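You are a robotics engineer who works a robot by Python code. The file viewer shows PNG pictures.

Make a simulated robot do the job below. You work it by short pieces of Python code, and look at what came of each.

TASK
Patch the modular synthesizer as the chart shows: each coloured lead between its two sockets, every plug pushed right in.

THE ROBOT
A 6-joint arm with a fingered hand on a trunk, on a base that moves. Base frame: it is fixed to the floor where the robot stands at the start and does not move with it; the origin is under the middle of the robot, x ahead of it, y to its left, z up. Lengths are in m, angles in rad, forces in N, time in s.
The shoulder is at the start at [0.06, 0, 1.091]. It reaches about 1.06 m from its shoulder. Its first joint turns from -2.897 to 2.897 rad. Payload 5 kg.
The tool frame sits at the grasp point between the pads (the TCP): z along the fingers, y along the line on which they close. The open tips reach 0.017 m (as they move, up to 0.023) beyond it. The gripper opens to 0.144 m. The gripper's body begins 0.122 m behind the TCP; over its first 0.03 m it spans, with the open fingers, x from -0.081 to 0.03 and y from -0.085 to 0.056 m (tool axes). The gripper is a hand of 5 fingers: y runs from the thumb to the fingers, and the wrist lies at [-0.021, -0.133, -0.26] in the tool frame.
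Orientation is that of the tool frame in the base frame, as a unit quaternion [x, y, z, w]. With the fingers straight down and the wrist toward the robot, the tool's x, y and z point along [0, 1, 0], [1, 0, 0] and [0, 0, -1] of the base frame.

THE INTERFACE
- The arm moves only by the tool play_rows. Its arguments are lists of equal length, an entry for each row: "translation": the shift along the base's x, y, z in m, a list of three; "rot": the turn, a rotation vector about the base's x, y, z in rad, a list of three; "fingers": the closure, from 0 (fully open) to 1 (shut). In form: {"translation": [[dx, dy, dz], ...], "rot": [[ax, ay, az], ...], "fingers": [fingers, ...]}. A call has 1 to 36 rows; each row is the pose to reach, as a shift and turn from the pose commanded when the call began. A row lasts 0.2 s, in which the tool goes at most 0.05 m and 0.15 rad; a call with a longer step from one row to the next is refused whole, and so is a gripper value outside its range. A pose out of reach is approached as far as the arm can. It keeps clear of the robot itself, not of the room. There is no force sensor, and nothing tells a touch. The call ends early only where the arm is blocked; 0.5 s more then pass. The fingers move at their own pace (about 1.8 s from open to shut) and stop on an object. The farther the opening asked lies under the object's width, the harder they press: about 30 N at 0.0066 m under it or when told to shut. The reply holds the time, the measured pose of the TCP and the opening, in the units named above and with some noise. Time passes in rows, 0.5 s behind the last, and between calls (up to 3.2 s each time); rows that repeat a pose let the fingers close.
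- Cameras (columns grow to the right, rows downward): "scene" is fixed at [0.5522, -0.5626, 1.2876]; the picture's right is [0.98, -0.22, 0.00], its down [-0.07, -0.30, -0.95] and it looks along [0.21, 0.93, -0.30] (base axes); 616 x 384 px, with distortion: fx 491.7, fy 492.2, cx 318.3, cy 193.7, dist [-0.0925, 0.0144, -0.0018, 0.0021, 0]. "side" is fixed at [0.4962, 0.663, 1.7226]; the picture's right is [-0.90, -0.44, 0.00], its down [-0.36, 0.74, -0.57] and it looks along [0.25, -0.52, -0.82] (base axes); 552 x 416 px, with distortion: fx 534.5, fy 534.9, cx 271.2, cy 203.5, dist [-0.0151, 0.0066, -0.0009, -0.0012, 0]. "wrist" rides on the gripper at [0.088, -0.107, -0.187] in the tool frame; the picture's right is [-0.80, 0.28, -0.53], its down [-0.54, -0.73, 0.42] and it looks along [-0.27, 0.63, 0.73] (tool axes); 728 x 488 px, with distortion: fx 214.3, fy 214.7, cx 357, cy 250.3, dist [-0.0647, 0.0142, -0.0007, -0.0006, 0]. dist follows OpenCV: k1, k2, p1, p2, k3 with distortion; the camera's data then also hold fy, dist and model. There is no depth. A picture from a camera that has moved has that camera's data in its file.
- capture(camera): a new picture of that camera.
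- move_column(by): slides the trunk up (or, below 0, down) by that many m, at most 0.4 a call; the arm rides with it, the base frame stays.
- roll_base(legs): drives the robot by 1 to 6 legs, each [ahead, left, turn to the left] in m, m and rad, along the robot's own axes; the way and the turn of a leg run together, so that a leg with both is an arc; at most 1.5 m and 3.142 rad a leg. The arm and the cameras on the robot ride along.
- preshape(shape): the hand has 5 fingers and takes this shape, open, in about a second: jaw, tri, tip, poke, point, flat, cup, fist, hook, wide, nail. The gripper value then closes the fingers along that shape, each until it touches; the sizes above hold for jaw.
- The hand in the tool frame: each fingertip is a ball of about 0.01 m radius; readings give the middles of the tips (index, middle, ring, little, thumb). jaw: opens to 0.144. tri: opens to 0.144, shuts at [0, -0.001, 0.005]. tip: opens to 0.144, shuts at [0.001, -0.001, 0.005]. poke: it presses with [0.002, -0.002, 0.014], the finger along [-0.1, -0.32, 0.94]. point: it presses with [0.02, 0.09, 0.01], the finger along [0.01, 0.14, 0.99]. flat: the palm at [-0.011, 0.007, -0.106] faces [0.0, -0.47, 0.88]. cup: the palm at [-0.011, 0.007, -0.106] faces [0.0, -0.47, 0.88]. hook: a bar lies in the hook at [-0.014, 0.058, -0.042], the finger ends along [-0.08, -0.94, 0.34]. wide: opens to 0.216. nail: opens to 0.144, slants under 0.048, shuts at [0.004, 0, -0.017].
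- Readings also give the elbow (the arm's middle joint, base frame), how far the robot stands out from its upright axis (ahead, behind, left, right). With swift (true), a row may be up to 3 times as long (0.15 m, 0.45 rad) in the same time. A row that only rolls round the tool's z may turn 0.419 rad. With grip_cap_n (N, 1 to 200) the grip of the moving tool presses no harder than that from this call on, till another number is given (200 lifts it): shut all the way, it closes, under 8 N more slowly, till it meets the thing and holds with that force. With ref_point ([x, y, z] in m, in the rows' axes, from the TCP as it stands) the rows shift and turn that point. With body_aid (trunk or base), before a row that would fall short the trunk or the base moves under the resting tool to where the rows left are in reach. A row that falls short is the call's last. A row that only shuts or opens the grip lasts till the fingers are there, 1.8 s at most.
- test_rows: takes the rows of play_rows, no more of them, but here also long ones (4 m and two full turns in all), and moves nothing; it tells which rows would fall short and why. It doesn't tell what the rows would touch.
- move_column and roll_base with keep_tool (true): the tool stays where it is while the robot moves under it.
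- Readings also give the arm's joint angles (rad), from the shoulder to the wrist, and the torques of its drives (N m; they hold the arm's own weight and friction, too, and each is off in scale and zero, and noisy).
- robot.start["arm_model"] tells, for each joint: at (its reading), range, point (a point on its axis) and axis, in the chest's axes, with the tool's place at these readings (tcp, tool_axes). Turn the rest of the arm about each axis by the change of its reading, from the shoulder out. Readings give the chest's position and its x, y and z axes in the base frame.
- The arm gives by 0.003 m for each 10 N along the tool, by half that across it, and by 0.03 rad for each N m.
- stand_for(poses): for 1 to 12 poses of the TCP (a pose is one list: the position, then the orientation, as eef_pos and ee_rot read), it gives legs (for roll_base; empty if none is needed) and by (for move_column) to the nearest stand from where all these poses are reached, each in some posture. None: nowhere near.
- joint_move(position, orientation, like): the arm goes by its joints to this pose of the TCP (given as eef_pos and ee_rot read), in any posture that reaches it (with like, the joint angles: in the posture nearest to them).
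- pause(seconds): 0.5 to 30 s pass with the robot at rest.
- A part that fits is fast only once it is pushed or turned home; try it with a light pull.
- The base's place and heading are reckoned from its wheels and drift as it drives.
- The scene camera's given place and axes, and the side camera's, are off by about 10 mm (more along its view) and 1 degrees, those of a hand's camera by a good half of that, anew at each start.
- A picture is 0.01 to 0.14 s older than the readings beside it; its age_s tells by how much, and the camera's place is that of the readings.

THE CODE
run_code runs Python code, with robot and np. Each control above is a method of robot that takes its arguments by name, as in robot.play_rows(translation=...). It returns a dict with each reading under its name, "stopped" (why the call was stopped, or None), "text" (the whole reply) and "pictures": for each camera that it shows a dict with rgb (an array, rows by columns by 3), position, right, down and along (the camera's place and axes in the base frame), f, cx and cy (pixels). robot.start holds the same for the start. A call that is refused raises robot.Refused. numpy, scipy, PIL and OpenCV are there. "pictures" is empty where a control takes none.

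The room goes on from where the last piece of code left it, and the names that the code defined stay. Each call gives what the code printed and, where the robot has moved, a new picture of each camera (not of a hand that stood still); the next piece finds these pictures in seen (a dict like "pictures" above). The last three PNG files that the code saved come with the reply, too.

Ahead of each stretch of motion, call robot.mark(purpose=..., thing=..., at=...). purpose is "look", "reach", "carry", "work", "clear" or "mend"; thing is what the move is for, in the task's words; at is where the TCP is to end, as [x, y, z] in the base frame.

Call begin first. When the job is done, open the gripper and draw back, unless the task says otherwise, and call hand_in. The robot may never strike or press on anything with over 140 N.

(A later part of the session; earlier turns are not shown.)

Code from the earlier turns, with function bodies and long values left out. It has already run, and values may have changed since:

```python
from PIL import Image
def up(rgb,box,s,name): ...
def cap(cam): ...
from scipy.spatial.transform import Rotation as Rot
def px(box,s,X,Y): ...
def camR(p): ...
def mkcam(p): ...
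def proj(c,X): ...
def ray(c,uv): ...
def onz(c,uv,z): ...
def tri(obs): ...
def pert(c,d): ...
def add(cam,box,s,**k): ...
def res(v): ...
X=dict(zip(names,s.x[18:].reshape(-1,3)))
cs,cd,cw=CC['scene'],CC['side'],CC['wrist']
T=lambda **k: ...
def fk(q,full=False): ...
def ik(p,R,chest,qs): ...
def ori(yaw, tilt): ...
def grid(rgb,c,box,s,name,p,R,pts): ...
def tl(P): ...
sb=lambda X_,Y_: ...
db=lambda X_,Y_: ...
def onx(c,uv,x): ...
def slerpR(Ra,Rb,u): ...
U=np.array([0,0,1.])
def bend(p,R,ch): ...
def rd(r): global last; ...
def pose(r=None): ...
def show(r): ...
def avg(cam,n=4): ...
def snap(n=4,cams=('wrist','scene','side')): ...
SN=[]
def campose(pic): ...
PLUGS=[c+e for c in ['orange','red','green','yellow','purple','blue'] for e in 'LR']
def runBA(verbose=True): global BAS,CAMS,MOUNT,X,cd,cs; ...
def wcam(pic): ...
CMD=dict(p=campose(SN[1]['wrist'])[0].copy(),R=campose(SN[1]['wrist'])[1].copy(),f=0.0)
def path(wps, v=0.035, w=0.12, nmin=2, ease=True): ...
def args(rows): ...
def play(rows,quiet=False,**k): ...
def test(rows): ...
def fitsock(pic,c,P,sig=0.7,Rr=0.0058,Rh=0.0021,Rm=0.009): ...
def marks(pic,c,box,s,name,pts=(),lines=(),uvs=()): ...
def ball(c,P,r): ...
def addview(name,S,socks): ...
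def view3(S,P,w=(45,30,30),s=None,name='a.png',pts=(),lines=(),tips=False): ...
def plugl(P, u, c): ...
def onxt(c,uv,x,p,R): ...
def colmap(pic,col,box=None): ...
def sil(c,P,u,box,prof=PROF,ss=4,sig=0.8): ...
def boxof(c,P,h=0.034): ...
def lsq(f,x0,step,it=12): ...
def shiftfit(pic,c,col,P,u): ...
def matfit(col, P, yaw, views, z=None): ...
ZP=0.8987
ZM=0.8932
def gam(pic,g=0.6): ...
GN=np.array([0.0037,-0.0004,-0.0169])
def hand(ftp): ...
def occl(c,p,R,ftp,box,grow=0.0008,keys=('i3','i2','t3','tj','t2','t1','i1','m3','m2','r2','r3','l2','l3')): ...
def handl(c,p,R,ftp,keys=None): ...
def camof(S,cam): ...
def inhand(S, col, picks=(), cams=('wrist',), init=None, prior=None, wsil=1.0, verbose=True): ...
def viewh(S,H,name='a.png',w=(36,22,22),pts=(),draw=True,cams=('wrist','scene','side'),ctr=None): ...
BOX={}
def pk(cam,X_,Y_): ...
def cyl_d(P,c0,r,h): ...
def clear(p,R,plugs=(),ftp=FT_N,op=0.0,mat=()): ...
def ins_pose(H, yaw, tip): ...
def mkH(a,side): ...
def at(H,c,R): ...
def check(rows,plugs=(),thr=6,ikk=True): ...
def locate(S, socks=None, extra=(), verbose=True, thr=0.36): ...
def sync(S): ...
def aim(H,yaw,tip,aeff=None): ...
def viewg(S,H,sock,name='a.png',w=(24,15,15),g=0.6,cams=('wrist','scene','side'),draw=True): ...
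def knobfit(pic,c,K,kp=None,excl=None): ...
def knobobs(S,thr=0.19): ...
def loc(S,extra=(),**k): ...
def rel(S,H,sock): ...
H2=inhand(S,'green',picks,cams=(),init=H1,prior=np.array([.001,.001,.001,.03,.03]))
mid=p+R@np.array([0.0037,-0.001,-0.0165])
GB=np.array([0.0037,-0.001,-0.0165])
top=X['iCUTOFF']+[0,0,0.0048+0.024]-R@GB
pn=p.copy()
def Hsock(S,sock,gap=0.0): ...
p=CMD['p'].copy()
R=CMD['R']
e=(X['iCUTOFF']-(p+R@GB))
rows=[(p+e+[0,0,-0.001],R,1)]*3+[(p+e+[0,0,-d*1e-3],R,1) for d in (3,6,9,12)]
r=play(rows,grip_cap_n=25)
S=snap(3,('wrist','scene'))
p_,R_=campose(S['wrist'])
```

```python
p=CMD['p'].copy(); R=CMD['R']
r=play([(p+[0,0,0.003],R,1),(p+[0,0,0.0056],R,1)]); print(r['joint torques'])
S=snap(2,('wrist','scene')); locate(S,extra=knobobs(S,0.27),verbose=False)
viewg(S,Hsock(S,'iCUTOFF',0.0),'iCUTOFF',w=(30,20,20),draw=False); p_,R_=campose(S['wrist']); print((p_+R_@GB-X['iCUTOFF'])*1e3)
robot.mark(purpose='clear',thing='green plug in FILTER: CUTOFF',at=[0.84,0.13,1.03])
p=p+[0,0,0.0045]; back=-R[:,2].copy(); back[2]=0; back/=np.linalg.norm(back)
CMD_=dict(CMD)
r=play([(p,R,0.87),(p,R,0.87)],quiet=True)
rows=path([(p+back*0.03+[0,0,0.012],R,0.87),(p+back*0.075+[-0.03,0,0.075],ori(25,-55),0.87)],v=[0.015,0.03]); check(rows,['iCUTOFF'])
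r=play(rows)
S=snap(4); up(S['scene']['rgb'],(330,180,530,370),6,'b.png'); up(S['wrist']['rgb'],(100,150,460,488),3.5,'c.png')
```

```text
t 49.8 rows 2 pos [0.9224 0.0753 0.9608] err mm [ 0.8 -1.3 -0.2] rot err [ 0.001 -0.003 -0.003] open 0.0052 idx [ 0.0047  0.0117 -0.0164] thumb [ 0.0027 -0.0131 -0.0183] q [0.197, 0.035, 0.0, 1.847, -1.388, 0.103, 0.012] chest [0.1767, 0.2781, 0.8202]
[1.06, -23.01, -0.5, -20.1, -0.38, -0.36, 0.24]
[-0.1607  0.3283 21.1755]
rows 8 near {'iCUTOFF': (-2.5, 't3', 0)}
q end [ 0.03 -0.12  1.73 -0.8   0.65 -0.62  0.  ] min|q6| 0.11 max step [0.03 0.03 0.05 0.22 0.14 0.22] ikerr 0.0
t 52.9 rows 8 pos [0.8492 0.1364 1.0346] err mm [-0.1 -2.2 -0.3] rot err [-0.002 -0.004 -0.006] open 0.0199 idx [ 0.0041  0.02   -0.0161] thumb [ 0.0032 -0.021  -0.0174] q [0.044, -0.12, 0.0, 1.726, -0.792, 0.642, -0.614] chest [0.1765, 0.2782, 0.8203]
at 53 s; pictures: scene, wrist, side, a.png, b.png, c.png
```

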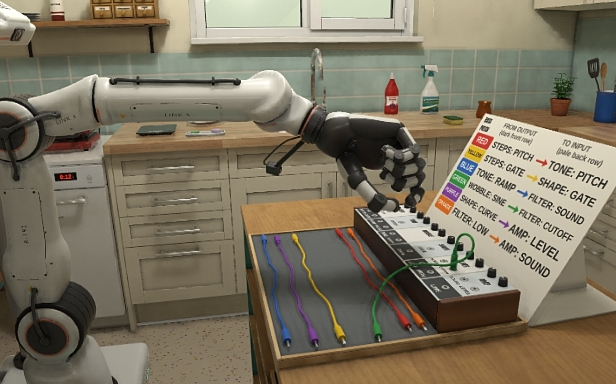

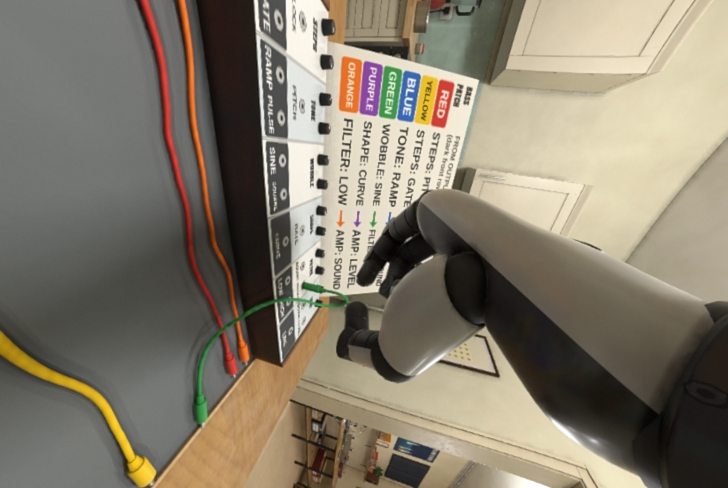

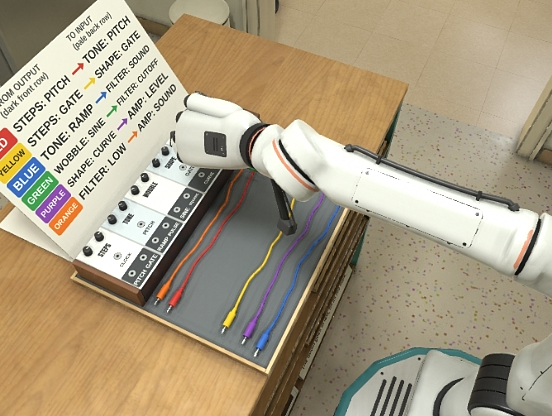

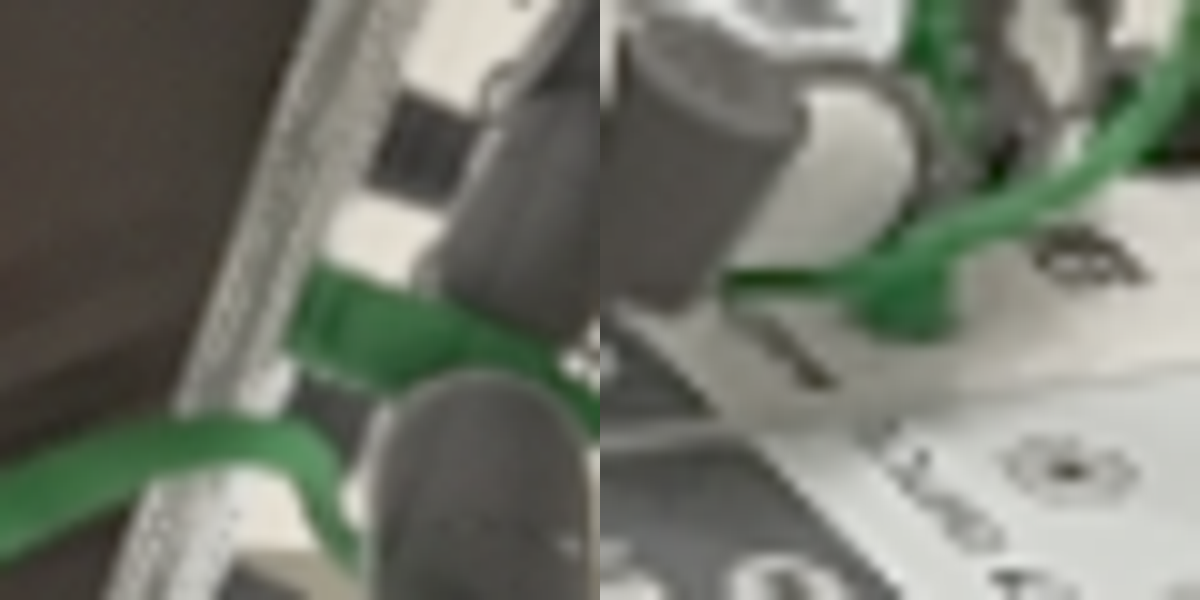

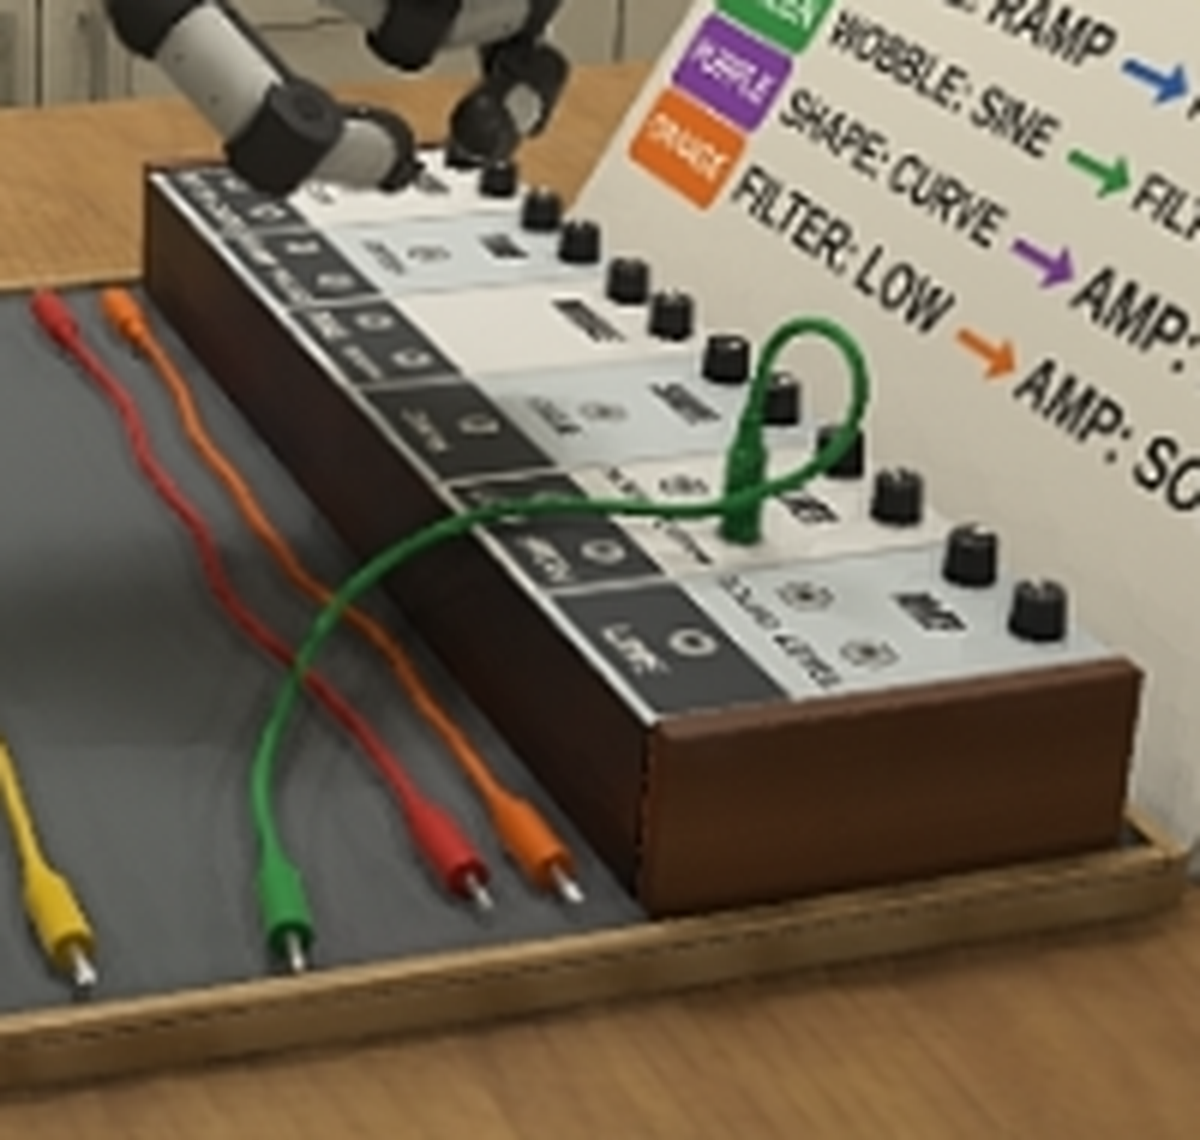

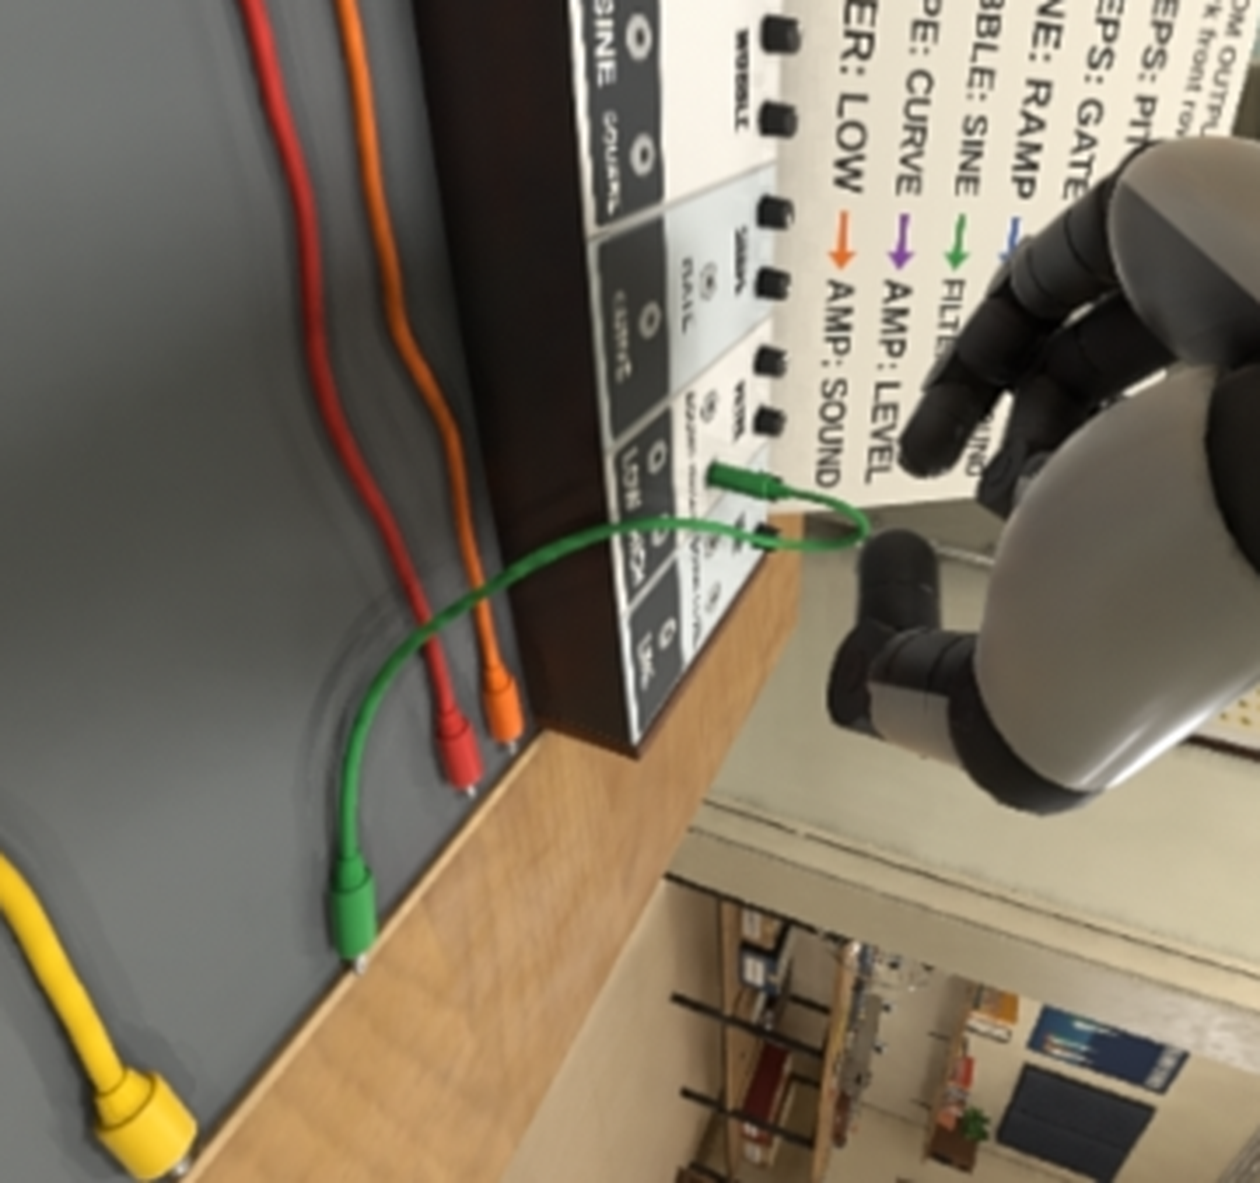

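```python
locate(S,extra=knobobs(S,0.22)); cW=wcam(S['wrist'])
P_,yw,e=matfit('green',np.array([0.748,0.022,ZP]),-110,[(S['scene'],cs),(S['wrist'],cW)]); print(P_,yw,e)
print(matfit('green',P_,yw,[(S['scene'],cs)]),matfit('green',P_,yw,[(S['wrist'],cW)]))
MP={n:(X[n].copy(),90. if n[-1]=='L' else -90.) for n in PLUGS}
for n in MP: MP[n][0][2]=ZP
MP['greenR']=(P_,yw); del MP['greenL']
def uof(yw): return np.array([np.cos(np.radians(yw)),np.sin(np.radians(yw)),0])
def matview(S,n,name='a.png',w=(40,25,25)):
    P,yw=MP[n]; ims=[]
    for cam,h in zip(('wrist','scene','side'),w):
        if cam not in S: continue
        c=camof(S,cam); q=np.round(proj(c,P)).astype(int); b=(q[0]-h,q[1]-h,q[0]+h,q[1]+h)
        if abs(q).max()>2000: continue
        BOX[cam]=(b,300/h,599*len(ims)); ims.append(marks(S[cam],c,b,300/h,None,lines=plugl(P,uof(yw),c))[:599,:599])
    Image.fromarray(np.concatenate(ims,1)).save(name)
matview(S,'greenR')
def pick_pose(n,a,side,back=0.004,roll=0.0,dx=0.0,skew=0.0):
    # side +1: pin towards tool +x (little finger down); -1: pin towards tool -x. roll>0 lifts the index
    P,yw=MP[n]; u=uof(yw); R=ori(yw-90*side+skew,a*side)
    ty=R[:,1]; R=Rot.from_rotvec(np.cross(ty,U)*np.radians(roll)).as_matrix()@R
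    B=P-u*back+ty*dx; p=B-R@GN
    low=min((p+R@np.array([xx,yy,-0.0066]))[2] for xx in(-0.001,0.0085) for yy in(-0.009,0.008))
    p[2]+=ZM-low
    return p,R
def matobs(skip): return [(n,P,uof(y)) for n,(P,y) in MP.items() if n!=skip]
for a in (30,40):
  for roll in (0,-3,-5):
    p,R=pick_pose('greenR',a,-1,roll=roll); print(a,roll,p,{k:(float(v[0]),v[1]) for k,v in clear(p,R,op=0.012,mat=matobs('greenR')).items() if v[0]<12})
```

```text
locate [ 0.6  1.7 -1.   1.7 -3.6  5.6] {'oRAMP': [-0.0, 0.1], 'oPULSE': [-0.1, 0.0], 'oSINE': [-0.0, 0.0], 'oSQUARE': [-0.0, -0.0], 'oCURVE': [0.1, -0.1], 'oLOW': [-0.1, -0.0], 'oLINE': [0.1, -0.0], 'k1': [0.2, -0.1], 'k2': [-0.0, 0.1], 'k3': [0.1, -0.0], 'k4': [0.1, -0.1], 'k5': [-0.0, 0.1], 'k6': [-0.0, -0.1], 'k7': [0.0, 0.0], 'k8': [-0.1, -0.0], 'k9': [-0.0, -0.0]}
[0.7555 0.0138 0.8987] -101.18746645035603 0.10228625267937251
(array([0.7561, 0.0137, 0.8987]), np.float64(-101.38342899761469), np.float64(0.10842092858780181)) (array([0.7553, 0.014 , 0.8987]), np.float64(-101.23707477051806), np.float64(0.08878740832936467))
30 0 [0.7544 0.0062 0.8917] {'mat': (1.4, 'i3'), 'case': (10.9, 'i1'), 'orangeR': (11.4, 'i2'), 'redR': (-3.7, 'i2'), 'yellowR': (-1.2, 'tj')}
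30 -3 [0.7537 0.0063 0.8922] {'mat': (0.9, 'i3'), 'case': (9.6, 'i1'), 'orangeR': (9.3, 'i2'), 'redR': (-5.1, 'i2'), 'yellowR': (2.1, 'tj')}
30 -5 [0.7533 0.0064 0.8924] {'mat': (0.5, 'i3'), 'case': (8.9, 'i1'), 'orangeR': (7.9, 'i2'), 'redR': (-5.9, 'i2'), 'yellowR': (4.2, 'tj')}
40 0 [0.754  0.0042 0.8936] {'mat': (1.1, 'i3'), 'case': (10.1, 'i1'), 'orangeR': (8.8, 'i2'), 'redR': (-5.0, 'i2'), 'yellowR': (-2.4, 'tj')}
40 -3 [0.7534 0.0043 0.894 ] {'mat': (0.6, 'i3'), 'case': (9.0, 'i1'), 'orangeR': (6.6, 'i2'), 'redR': (-6.2, 'i2'), 'yellowR': (0.8, 'tj')}
40 -5 [0.7531 0.0044 0.8943] {'mat': (0.2, 'i3'), 'case': (8.4, 'i1'), 'orangeR': (5.0, 'i2'), 'redR': (-7.0, 'i2'), 'yellowR': (3.0, 'tj')}
at 53 s; pictures: a.png
```

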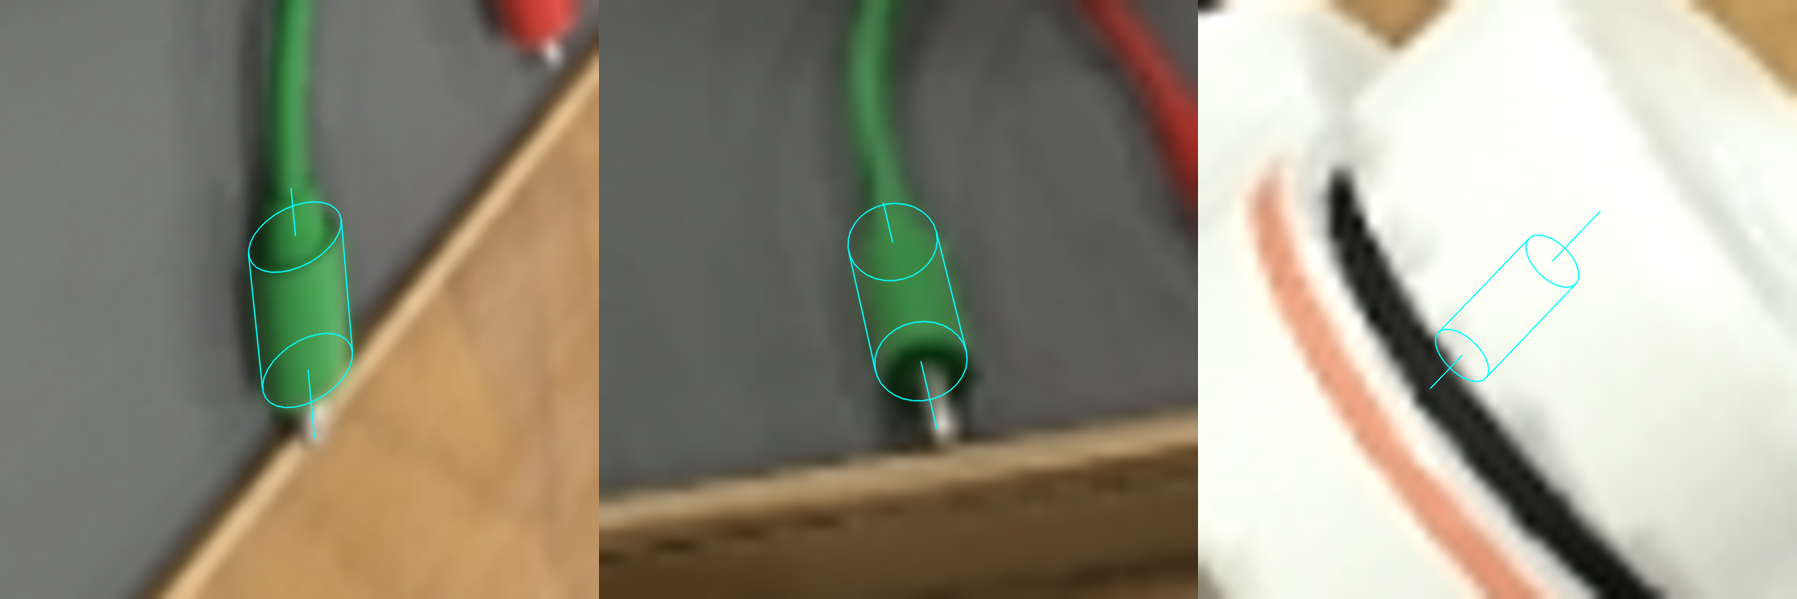

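```python
MP['greenR']=(P_+uof(yw)*0.002,yw)
fm=lambda o,t=6:{k:(float(v[0]),v[1]) for k,v in o.items() if v[0]<t}
MP['tmp']=(X['greenL'],90.); p,R=pick_pose('tmp',30,1); print('ref',fm(clear(p,R,op=0.012,mat=[m for m in matobs('tmp')]),10)); del MP['tmp']
for a in (15,20,25,30):
  for sk in (0,8):
    p,R=pick_pose('greenR',a,-1,skew=sk); print(a,sk,fm(clear(p,R,op=0.009,mat=matobs('greenR')),8))
for a in (10,15,20,25,30,40):
    for yaw in (-75,-90,-105,-120):
        p,R=ins_pose(mkH(a,-1),yaw,X['oSINE']-[0,0,0.014]); print(a,yaw,fm(clear(p,R,['iCUTOFF'],op=0.006),8))
```

```text
ref {'mat': (1.2, 't3'), 'redL': (-2.7, 'i3'), 'yellowL': (-1.8, 'tj')}
15 0 {'mat': (1.2, 'i3'), 'redR': (-0.8, 'i2'), 'yellowR': (-0.2, 'tj')}
15 8 {'mat': (1.2, 'i3'), 'redR': (-1.8, 'i2'), 'yellowR': (-0.5, 'tj')}
20 0 {'mat': (1.4, 'i3'), 'redR': (-1.2, 'i2'), 'yellowR': (-0.3, 'tj')}
20 8 {'mat': (1.4, 'i3'), 'redR': (-2.0, 'i2'), 'yellowR': (-0.6, 'tj')}
25 0 {'mat': (1.4, 'i3'), 'redR': (-1.6, 'i2'), 'yellowR': (-0.5, 'tj')}
25 8 {'mat': (1.4, 'i3'), 'redR': (-2.4, 'i2'), 'yellowR': (-0.9, 'tj')}
30 0 {'mat': (1.4, 'i3'), 'redR': (-2.1, 'i2'), 'yellowR': (-0.9, 'tj')}
30 8 {'mat': (1.4, 'i3'), 'redR': (-2.8, 'i2'), 'yellowR': (-1.3, 'tj')}
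10 -75 {'mat': (-0.4, 'palmB'), 'case': (-6.0, 'm1')}
10 -90 {'mat': (-0.4, 'palmB'), 'case': (1.9, 'm1')}
10 -105 {'mat': (-0.4, 'palmB'), 'case': (3.1, 'm2')}
10 -120 {'mat': (-0.4, 'palmB'), 'case': (0.6, 'm2')}
15 -75 {'mat': (7.1, 'l1'), 'case': (-3.1, 'm1')}
15 -90 {'mat': (7.1, 'l1'), 'case': (4.1, 'm1')}
15 -105 {'mat': (7.1, 'l1'), 'case': (5.3, 'm2')}
15 -120 {'mat': (7.1, 'l1'), 'case': (3.0, 'm2')}
20 -75 {'case': (-0.2, 'm1')}
20 -90 {'case': (6.4, 'm1')}
20 -105 {'case': (7.2, 't3')}
20 -120 {'case': (5.5, 'm2')}
25 -75 {'case': (2.8, 'm1')}
25 -90 {'case': (7.3, 't3')}
25 -105 {'case': (7.3, 't3')}
25 -120 {'case': (7.3, 't3')}
30 -75 {'case': (5.8, 'm1')}
30 -90 {'case': (7.4, 't3')}
30 -105 {'case': (7.4, 't3')}
30 -120 {'case': (7.4, 't3')}
40 -75 {'case': (7.5, 't3')}
40 -90 {'case': (7.5, 't3')}
40 -105 {'case': (7.5, 't3')}
40 -120 {'case': (7.5, 't3')}
at 53 s; pictures: none, as the robot has not moved
```

```python
sync(S)
pP,RP=pick_pose('greenR',30,-1,back=0.005)
robot.mark(purpose='reach',thing='green lead, second plug',at=pP.round(3).tolist())
rows=path([(pP+[0.015,0.02,0.085],slerpR(CMD['R'],RP,0.8),0.885),(pP+[0,0,0.02],RP,0.885)],v=[0.035,0.02]); check(rows,['iCUTOFF'])
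r=play(rows)
S=snap(3,('wrist','scene')); locate(S,extra=knobobs(S,0.22)); p,R=campose(S['wrist']); print('hand-cmd',(p-CMD['p'])*1e3)
matview(S,'greenR')
```

```text
rows 11 near {}
q end [ 0.32 -0.05  1.79 -0.73  0.84 -0.26  0.  ] min|q6| 0.65 max step [0.05 0.02 0.03 0.02 0.05 0.05] ikerr 0.0
t 55.3 rows 11 pos [0.7541 0.0072 0.9124] err mm [-0.1  2.   0.7] rot err [ 0.001  0.011 -0.006] open 0.0175 idx [ 0.004   0.0189 -0.016 ] thumb [ 0.0028 -0.0201 -0.0168] q [0.326, -0.047, 0.0, 1.773, -0.728, 0.859, -0.272] chest [0.1767, 0.2779, 0.8203]
locate [-0.  -0.5 -0.5 -2.1  0.1  1.8] {'oCURVE': [0.0, 0.0], 'oLOW': [-0.1, 0.1], 'oLINE': [0.0, -0.1], 'k7': [0.0, -0.1], 'k8': [-0.1, 0.1], 'k9': [0.1, -0.1]}
hand-cmd [-0.4924  0.9637  0.5309]
at 55 s; pictures: scene, wrist, side, a.png
```

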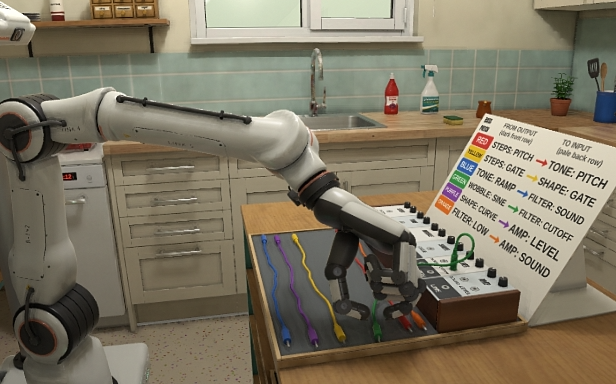

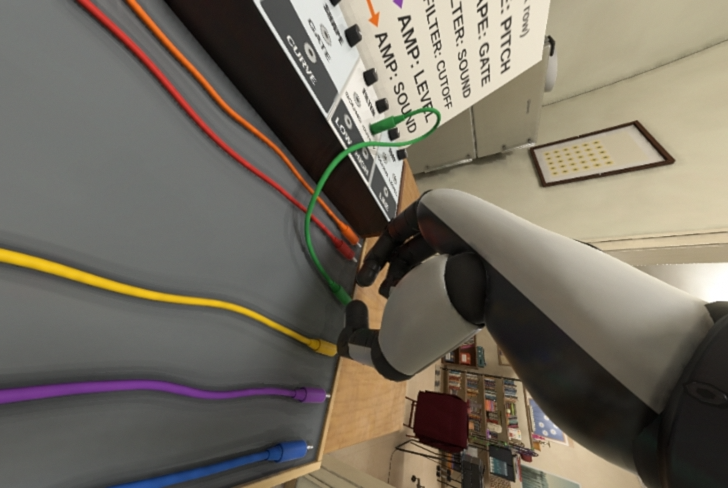

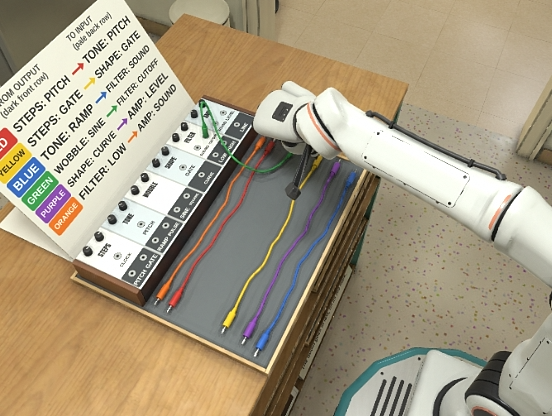

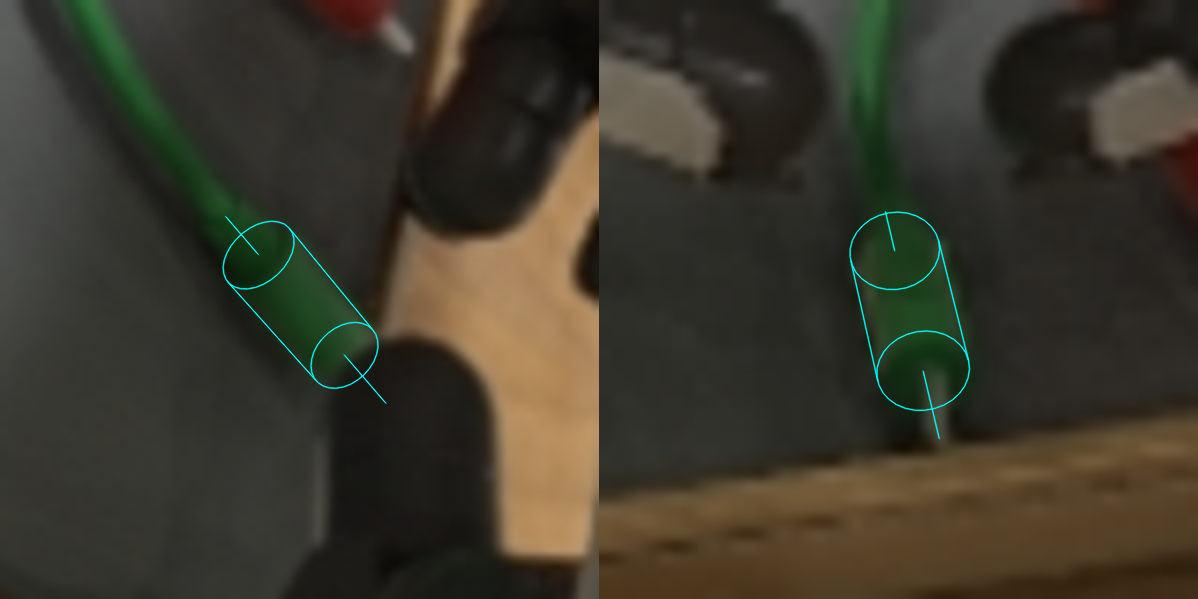

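```python
def grab(pP,RP,f,over=0.0015,lift=(0,0,0.03),cap=5):
    rows=path([(pP-[0,0,over],RP,f)],v=0.008); r=play(rows); print(' torques',r['joint torques'])
    r=play([(CMD['p'],CMD['R'],1.0)],grip_cap_n=cap)
    p=CMD['p'].copy(); L=np.array(lift)
    return [(p+L*k*np.array([k,k,1]),CMD['R'],1.0) for k in (0.2,0.47,0.75,1.0)]
sync(S)
rows=grab(pP,RP,0.885,lift=(0.001,0.006,0.03))
robot.mark(purpose='carry',thing='green lead, second plug to WOBBLE: SINE',at=(X['oSINE']+[0,0,0.02]).round(3).tolist())
r=play(rows)
S=snap(4,('wrist','scene')); locate(S,extra=knobobs(S,0.22))
def inhand(S,col,picks=(),cams=('wrist',),init=None,prior=None,wsil=1.0,verbose=True):
    p,R=campose(S['wrist']); P0,u0=init; sg_=np.sign(u0[0])
    def un(x): return x[:3],np.array([sg_*np.cos(x[3])*np.cos(x[4]),np.sin(x[4]),np.sin(x[3])*np.cos(x[4])])
    x=np.r_[P0,np.arctan2(u0[2],abs(u0[0])),np.arcsin(u0[1])]; xi=x.copy()
    for rep in range(2):
        P,u=un(x); D=[]
        for cam in cams:
            c=camof(S,cam); b=boxof(c,p+R@P); m=colmap(S[cam],col,b)
            w=(sil(c,p+R@P,R@u,b,[(-.020,.0085,.017,.0085)])>0.3)&(occl(c,p,R,S['ft'],b,0.0015)<0.05)
            if w.sum()>10: D.append((c,b,m,w))
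        def f(x):
            P,u=un(x); o=[]
            for c,b,m,w in D:
                s=sil(c,p+R@P,R@u,b)[w]; g=np.clip((s@m[w])/(s@s+1e-6),0.5,1.2); o.append((s*g-m[w])/0.35*wsil)
            for cam,s_,uv,sg in picks: o.append((proj(camof(S,cam),p+R@(P+u*s_))-uv)/sg)
            o.append((x-xi)/(prior if prior is not None else np.array([.004,.0015,.003,.4,.12])))
            return np.concatenate(o)
        x,r_=lsq(f,x,[.0003,.0003,.0003,.02,.02])
    P,u=un(x)
    if verbose: print('centre',(P*1e3).round(1),'a',np.degrees(x[3]).round(1),'b',np.degrees(x[4]).round(1),'tip',((P+u*.027)*1e3).round(1),'pick res',[(proj(camof(S,cam),p+R@(P+u*s_))-uv).round(1).tolist() for cam,s_,uv,sg in picks])
    return P,u
H=inhand(S,'green',cams=('wrist','scene'),init=mkH(30,-1)); viewg(S,H,'oSINE',w=(32,18,18))
```

```text
t 56.7 rows 5 pos [0.7557 0.0045 0.893 ] err mm [ 1.5 -0.7  2.8] rot err [-0.002 -0.002 -0.   ] open 0.0174 idx [ 0.004   0.0189 -0.016 ] thumb [ 0.0028 -0.0201 -0.0168] q [0.33, -0.047, 0.0, 1.827, -0.74, 0.785, -0.208] chest [0.1764, 0.278, 0.8204]
 torques [0.33, -18.35, -0.6, -16.48, -0.62, -1.57, 0.24]
t 58.2 rows 1 pos [0.7539 0.0047 0.8914] err mm [-0.3 -0.5  1.2] rot err [-0.003  0.002 -0.005] open 0.0054 idx [ 0.0049  0.0118 -0.0154] thumb [ 0.0031 -0.0135 -0.0181] q [0.33, -0.044, 0.0, 1.826, -0.742, 0.792, -0.209] chest [0.1766, 0.2779, 0.8204]
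t 59.5 rows 4 pos [0.7544 0.0114 0.9209] err mm [-0.8  0.2  0.7] rot err [-0.002  0.003 -0.003] open 0.0 idx [ 0.0048  0.0094 -0.0152] thumb [ 0.0032 -0.0099 -0.0179] q [0.318, -0.056, 0.0, 1.766, -0.733, 0.871, -0.272] chest [0.1766, 0.2779, 0.8203]
locate [ 0.4 -0.5  0.1 -3.   0.2  2.1] {'oCURVE': [0.0, 0.0], 'oLOW': [-0.1, 0.1], 'oLINE': [0.1, -0.1], 'k7': [-0.0, -0.0], 'k8': [-0.1, 0.0], 'k9': [0.1, -0.1]}
centre [-1.1 -7.5  4.8] a 61.7 b -1.7 tip [-13.9  -8.4  28.6] pick res []
at 60 s; pictures: scene, wrist, side, a.png
```

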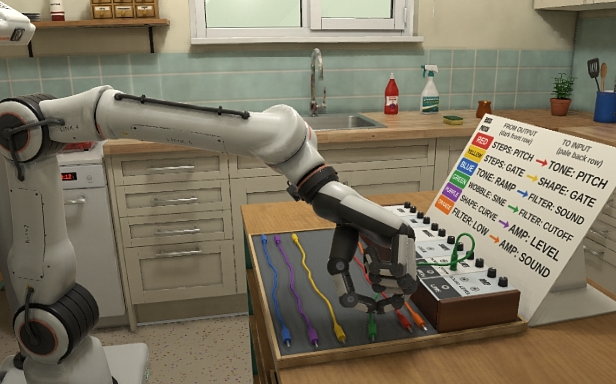

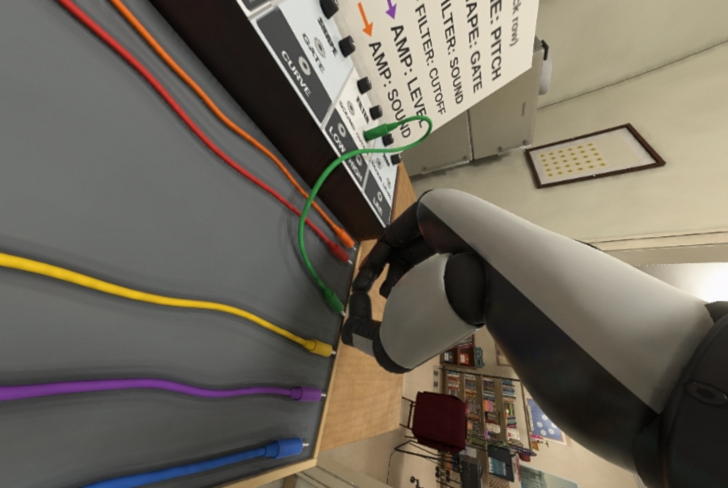

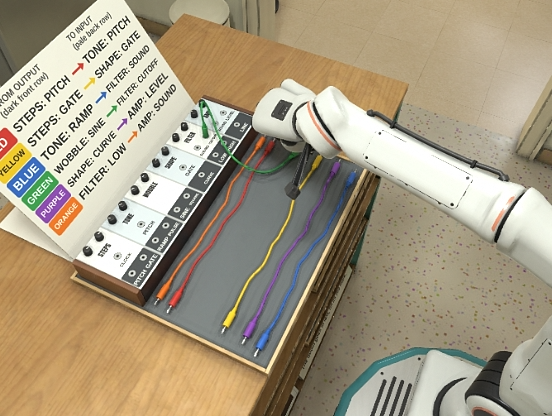

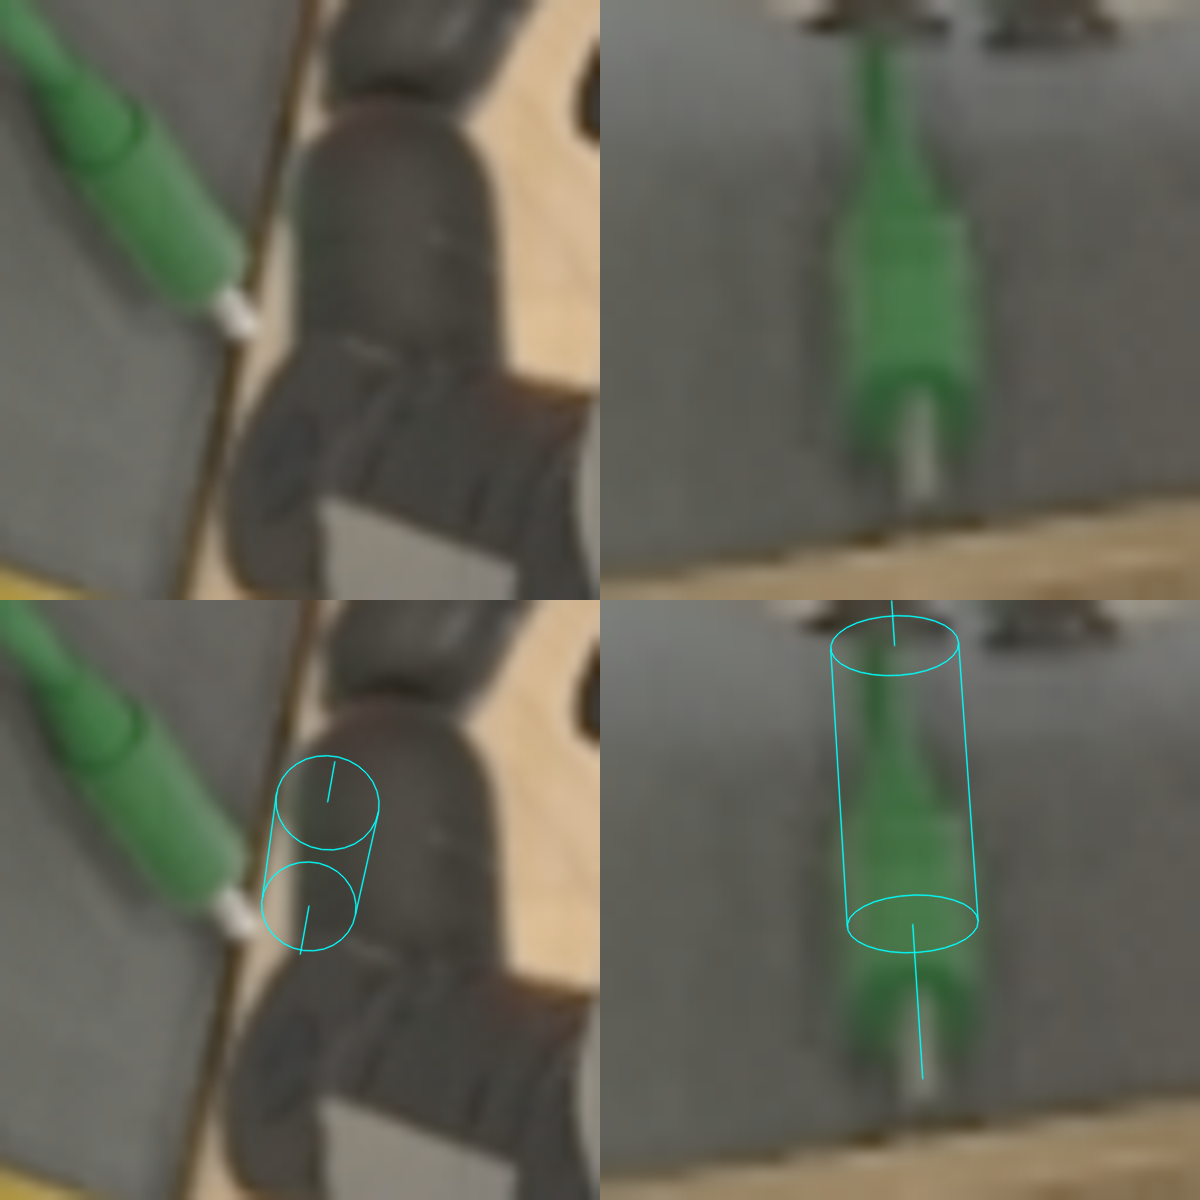

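```python
def matfit(col,P,yaw,views,z=None):
    x=np.array([P[0],P[1],np.radians(yaw)]); z=P[2] if z is None else z
    for rep in range(3):
        P_=np.array([x[0],x[1],z]); u=np.array([np.cos(x[2]),np.sin(x[2]),0]); D=[]
        for pic,c in views:
            b=boxof(c,P_); w=(sil(c,P_,u,b,[(-.021,.009,.019,.009)])>0.3)
            if (c['t']-P_)@u>0: w&=sil(c,P_,u,b,[(.013,.0028,.028,.0028)])<0.15
            D.append((c,b,colmap(pic,col,b),w))
        def f(x):
            o=[]
            for c,b,m,w in D:
                s=sil(c,np.array([x[0],x[1],z]),np.array([np.cos(x[2]),np.sin(x[2]),0]),b)[w]; o.append(s*(s@m[w])/(s@s+1e-6)-m[w])
            return np.concatenate(o)
        x,r_=lsq(f,x,[.0004,.0004,.03])
    return np.array([x[0],x[1],z]),float(np.degrees(x[2])),float(np.sqrt((r_**2).mean()))
cW=wcam(S['wrist'])
P_,yw,e=matfit('green',np.array([0.750,0.015,ZP]),-108,[(S['scene'],cs),(S['wrist'],cW)]); print(P_,yw,e)
MP['greenR']=(P_,yw); matview(S,'greenR',w=(30,20,20))
for a in (12,16,20):
  for roll in (0,-2,2):
    p,R=pick_pose('greenR',a,-1,roll=roll,back=0.002); print(a,roll,fm(clear(p,R,op=0.009,mat=matobs('greenR')),8))
up(gam(SN[-2]['scene'],.5),(335,285,425,330),16,'b.png')
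```

```text
[0.7497 0.0172 0.8987] -105.75020067456421 0.09895717874007286
12 0 {'mat': (1.1, 'i3'), 'redR': (3.4, 'i2'), 'yellowR': (-0.9, 'tj')}
12 -2 {'mat': (0.8, 'i3'), 'redR': (2.7, 'i2'), 'yellowR': (1.2, 'tj')}
12 2 {'mat': (1.2, 't3'), 'redR': (4.5, 'i2'), 'yellowR': (-2.4, 'tj')}
16 0 {'mat': (1.3, 'i3'), 'redR': (3.2, 'i2'), 'yellowR': (-0.8, 'tj')}
16 -2 {'mat': (1.0, 'i3'), 'redR': (2.4, 'i2'), 'yellowR': (1.2, 'tj')}
16 2 {'mat': (1.4, 't3'), 'redR': (4.3, 'i2'), 'yellowR': (-2.3, 'tj')}
20 0 {'mat': (1.4, 'i3'), 'redR': (2.9, 'i2'), 'yellowR': (-0.8, 'tj')}
20 -2 {'mat': (1.1, 'i3'), 'redR': (1.9, 'i2'), 'yellowR': (1.2, 'tj')}
20 2 {'mat': (1.6, 't3'), 'redR': (4.0, 'i2'), 'yellowR': (-2.3, 'tj')}
at 60 s; pictures: a.png, b.png
```

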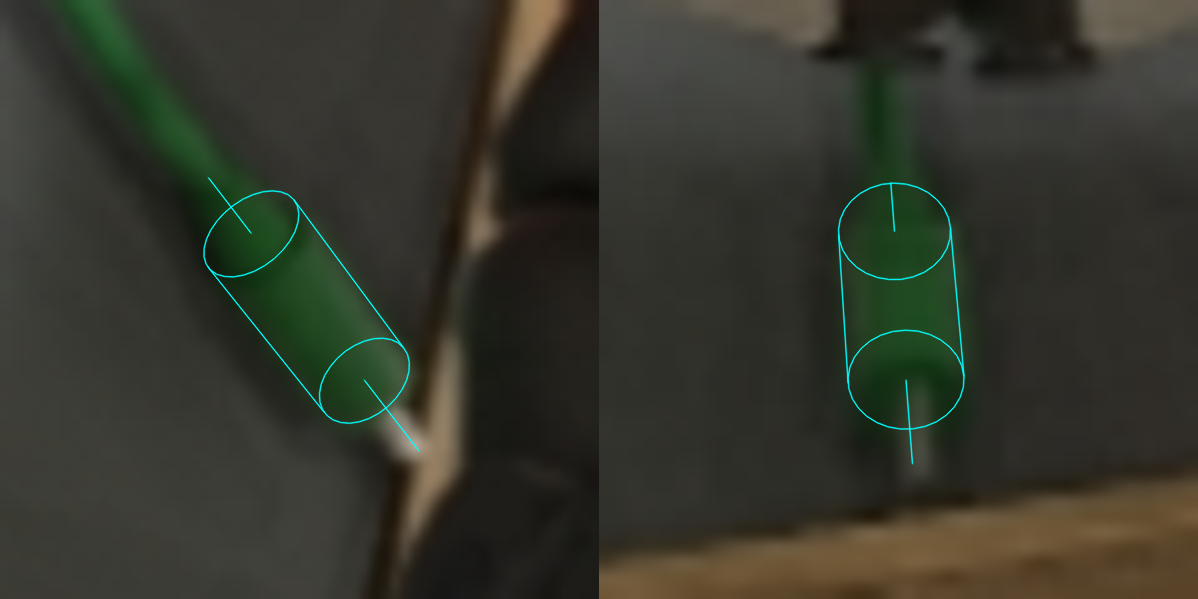

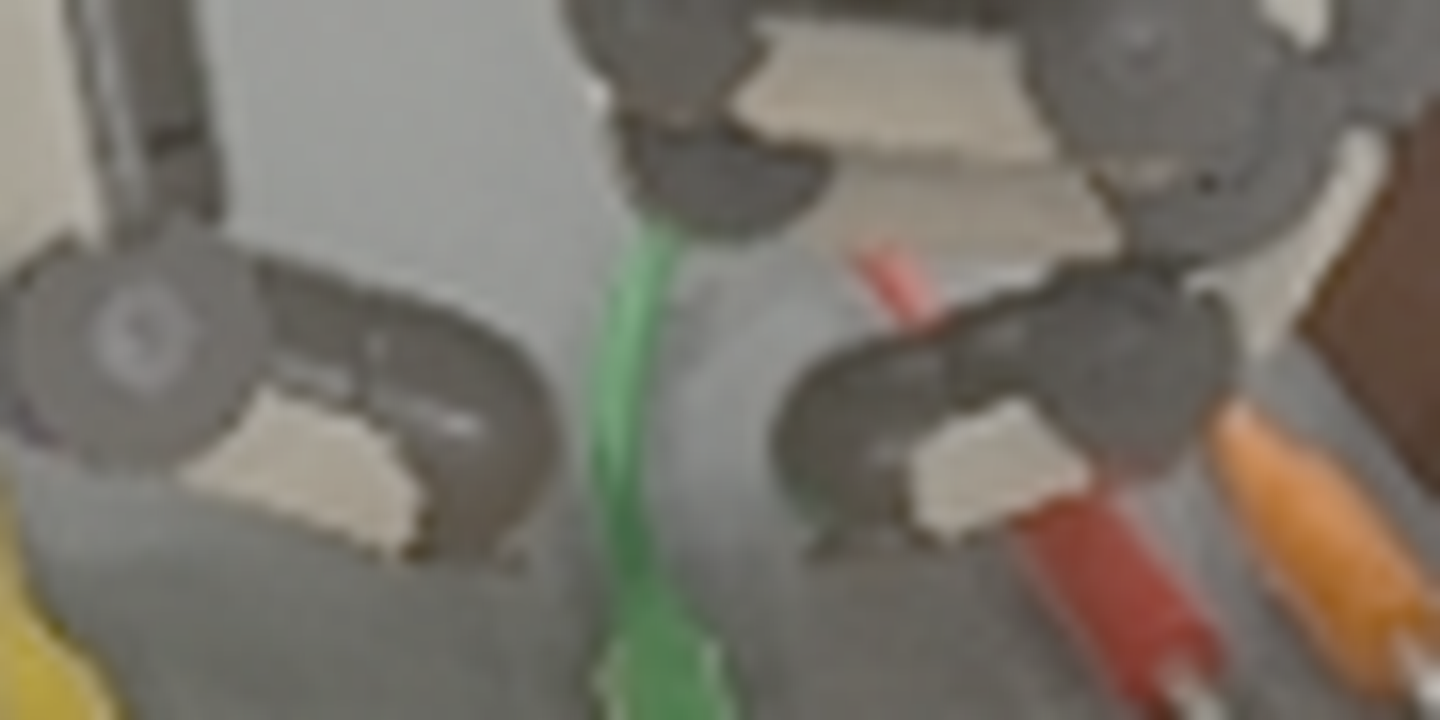

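```python
sync(S); MP['greenR']=(P_+uof(yw)*0.001+[0.0004,0,0],yw)
pP,RP=pick_pose('greenR',16,-1,roll=-1,back=0.002)
robot.mark(purpose='mend',thing='green lead, second plug',at=pP.round(3).tolist())
rows=path([(pP+[0,0,0.022],RP,0.88)],v=0.01,w=0.1); r=play(rows,quiet=True)
rows=grab(pP,RP,0.88,lift=(0.001,0.002,0.024),over=0.002)
S=snap(2,('wrist','scene')); H0=inhand(S,'green',cams=('wrist','scene'),init=mkH(16,-1)); viewg(S,H0,'oSINE',w=(32,18,18),name='b.png',draw=False)
robot.mark(purpose='carry',thing='green lead, second plug to WOBBLE: SINE',at=(X['oSINE']+[0,0,0.02]).round(3).tolist())
r=play(rows)
S=snap(4,('wrist','scene')); locate(S,extra=knobobs(S,0.22))
H=inhand(S,'green',cams=('wrist','scene'),init=mkH(16,-1)); viewg(S,H,'oSINE',w=(32,18,18))
```

```text
t 62.7 rows 6 pos [0.7482 0.0094 0.8884] err mm [-0.1 -0.9  1.1] rot err [ 0.002  0.001 -0.001] open 0.0174 idx [ 0.004   0.0178 -0.0175] thumb [ 0.0028 -0.0203 -0.0181] q [0.433, -0.019, 0.0, 1.752, -0.415, 0.873, -0.384] chest [0.1765, 0.2778, 0.8204]
 torques [-0.22, -18.87, -0.63, -17.26, -0.04, -1.76, 0.29]
t 64.2 rows 1 pos [0.7502 0.0107 0.889 ] err mm [1.9 0.4 1.7] rot err [ 0.002  0.001 -0.001] open 0.006 idx [ 0.0056  0.0135 -0.0157] thumb [ 0.0029 -0.0137 -0.0179] q [0.433, -0.019, 0.0, 1.751, -0.415, 0.873, -0.384] chest [0.1766, 0.2779, 0.8203]
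centre [  2.9  -1.5 -10.6] a 16.9 b 1.6 tip [-23.   -0.7  -2.7] pick res []
t 65.5 rows 4 pos [0.7499 0.0132 0.9097] err mm [ 0.6  0.9 -1.6] rot err [ 0.003 -0.001  0.   ] open 0.0059 idx [ 0.0056  0.0135 -0.0157] thumb [ 0.0029 -0.0137 -0.0179] q [0.429, -0.024, 0.0, 1.702, -0.428, 0.939, -0.414] chest [0.1766, 0.2778, 0.8203]
locate [ 0.2 -0.8  0.2 -1.4 -0.4  0.9] {'oCURVE': [0.1, -0.0], 'oLOW': [-0.0, 0.1], 'oLINE': [0.1, -0.0], 'k7': [-0.1, 0.0], 'k8': [-0.1, 0.1], 'k9': [-0.0, -0.1], 'k10': [0.1, -0.2]}
centre [  2.7  -2.2 -11.1] a 17.3 b 3.7 tip [-23.   -0.4  -3.1] pick res []
at 65 s; pictures: scene, wrist, side, b.png, a.png
```

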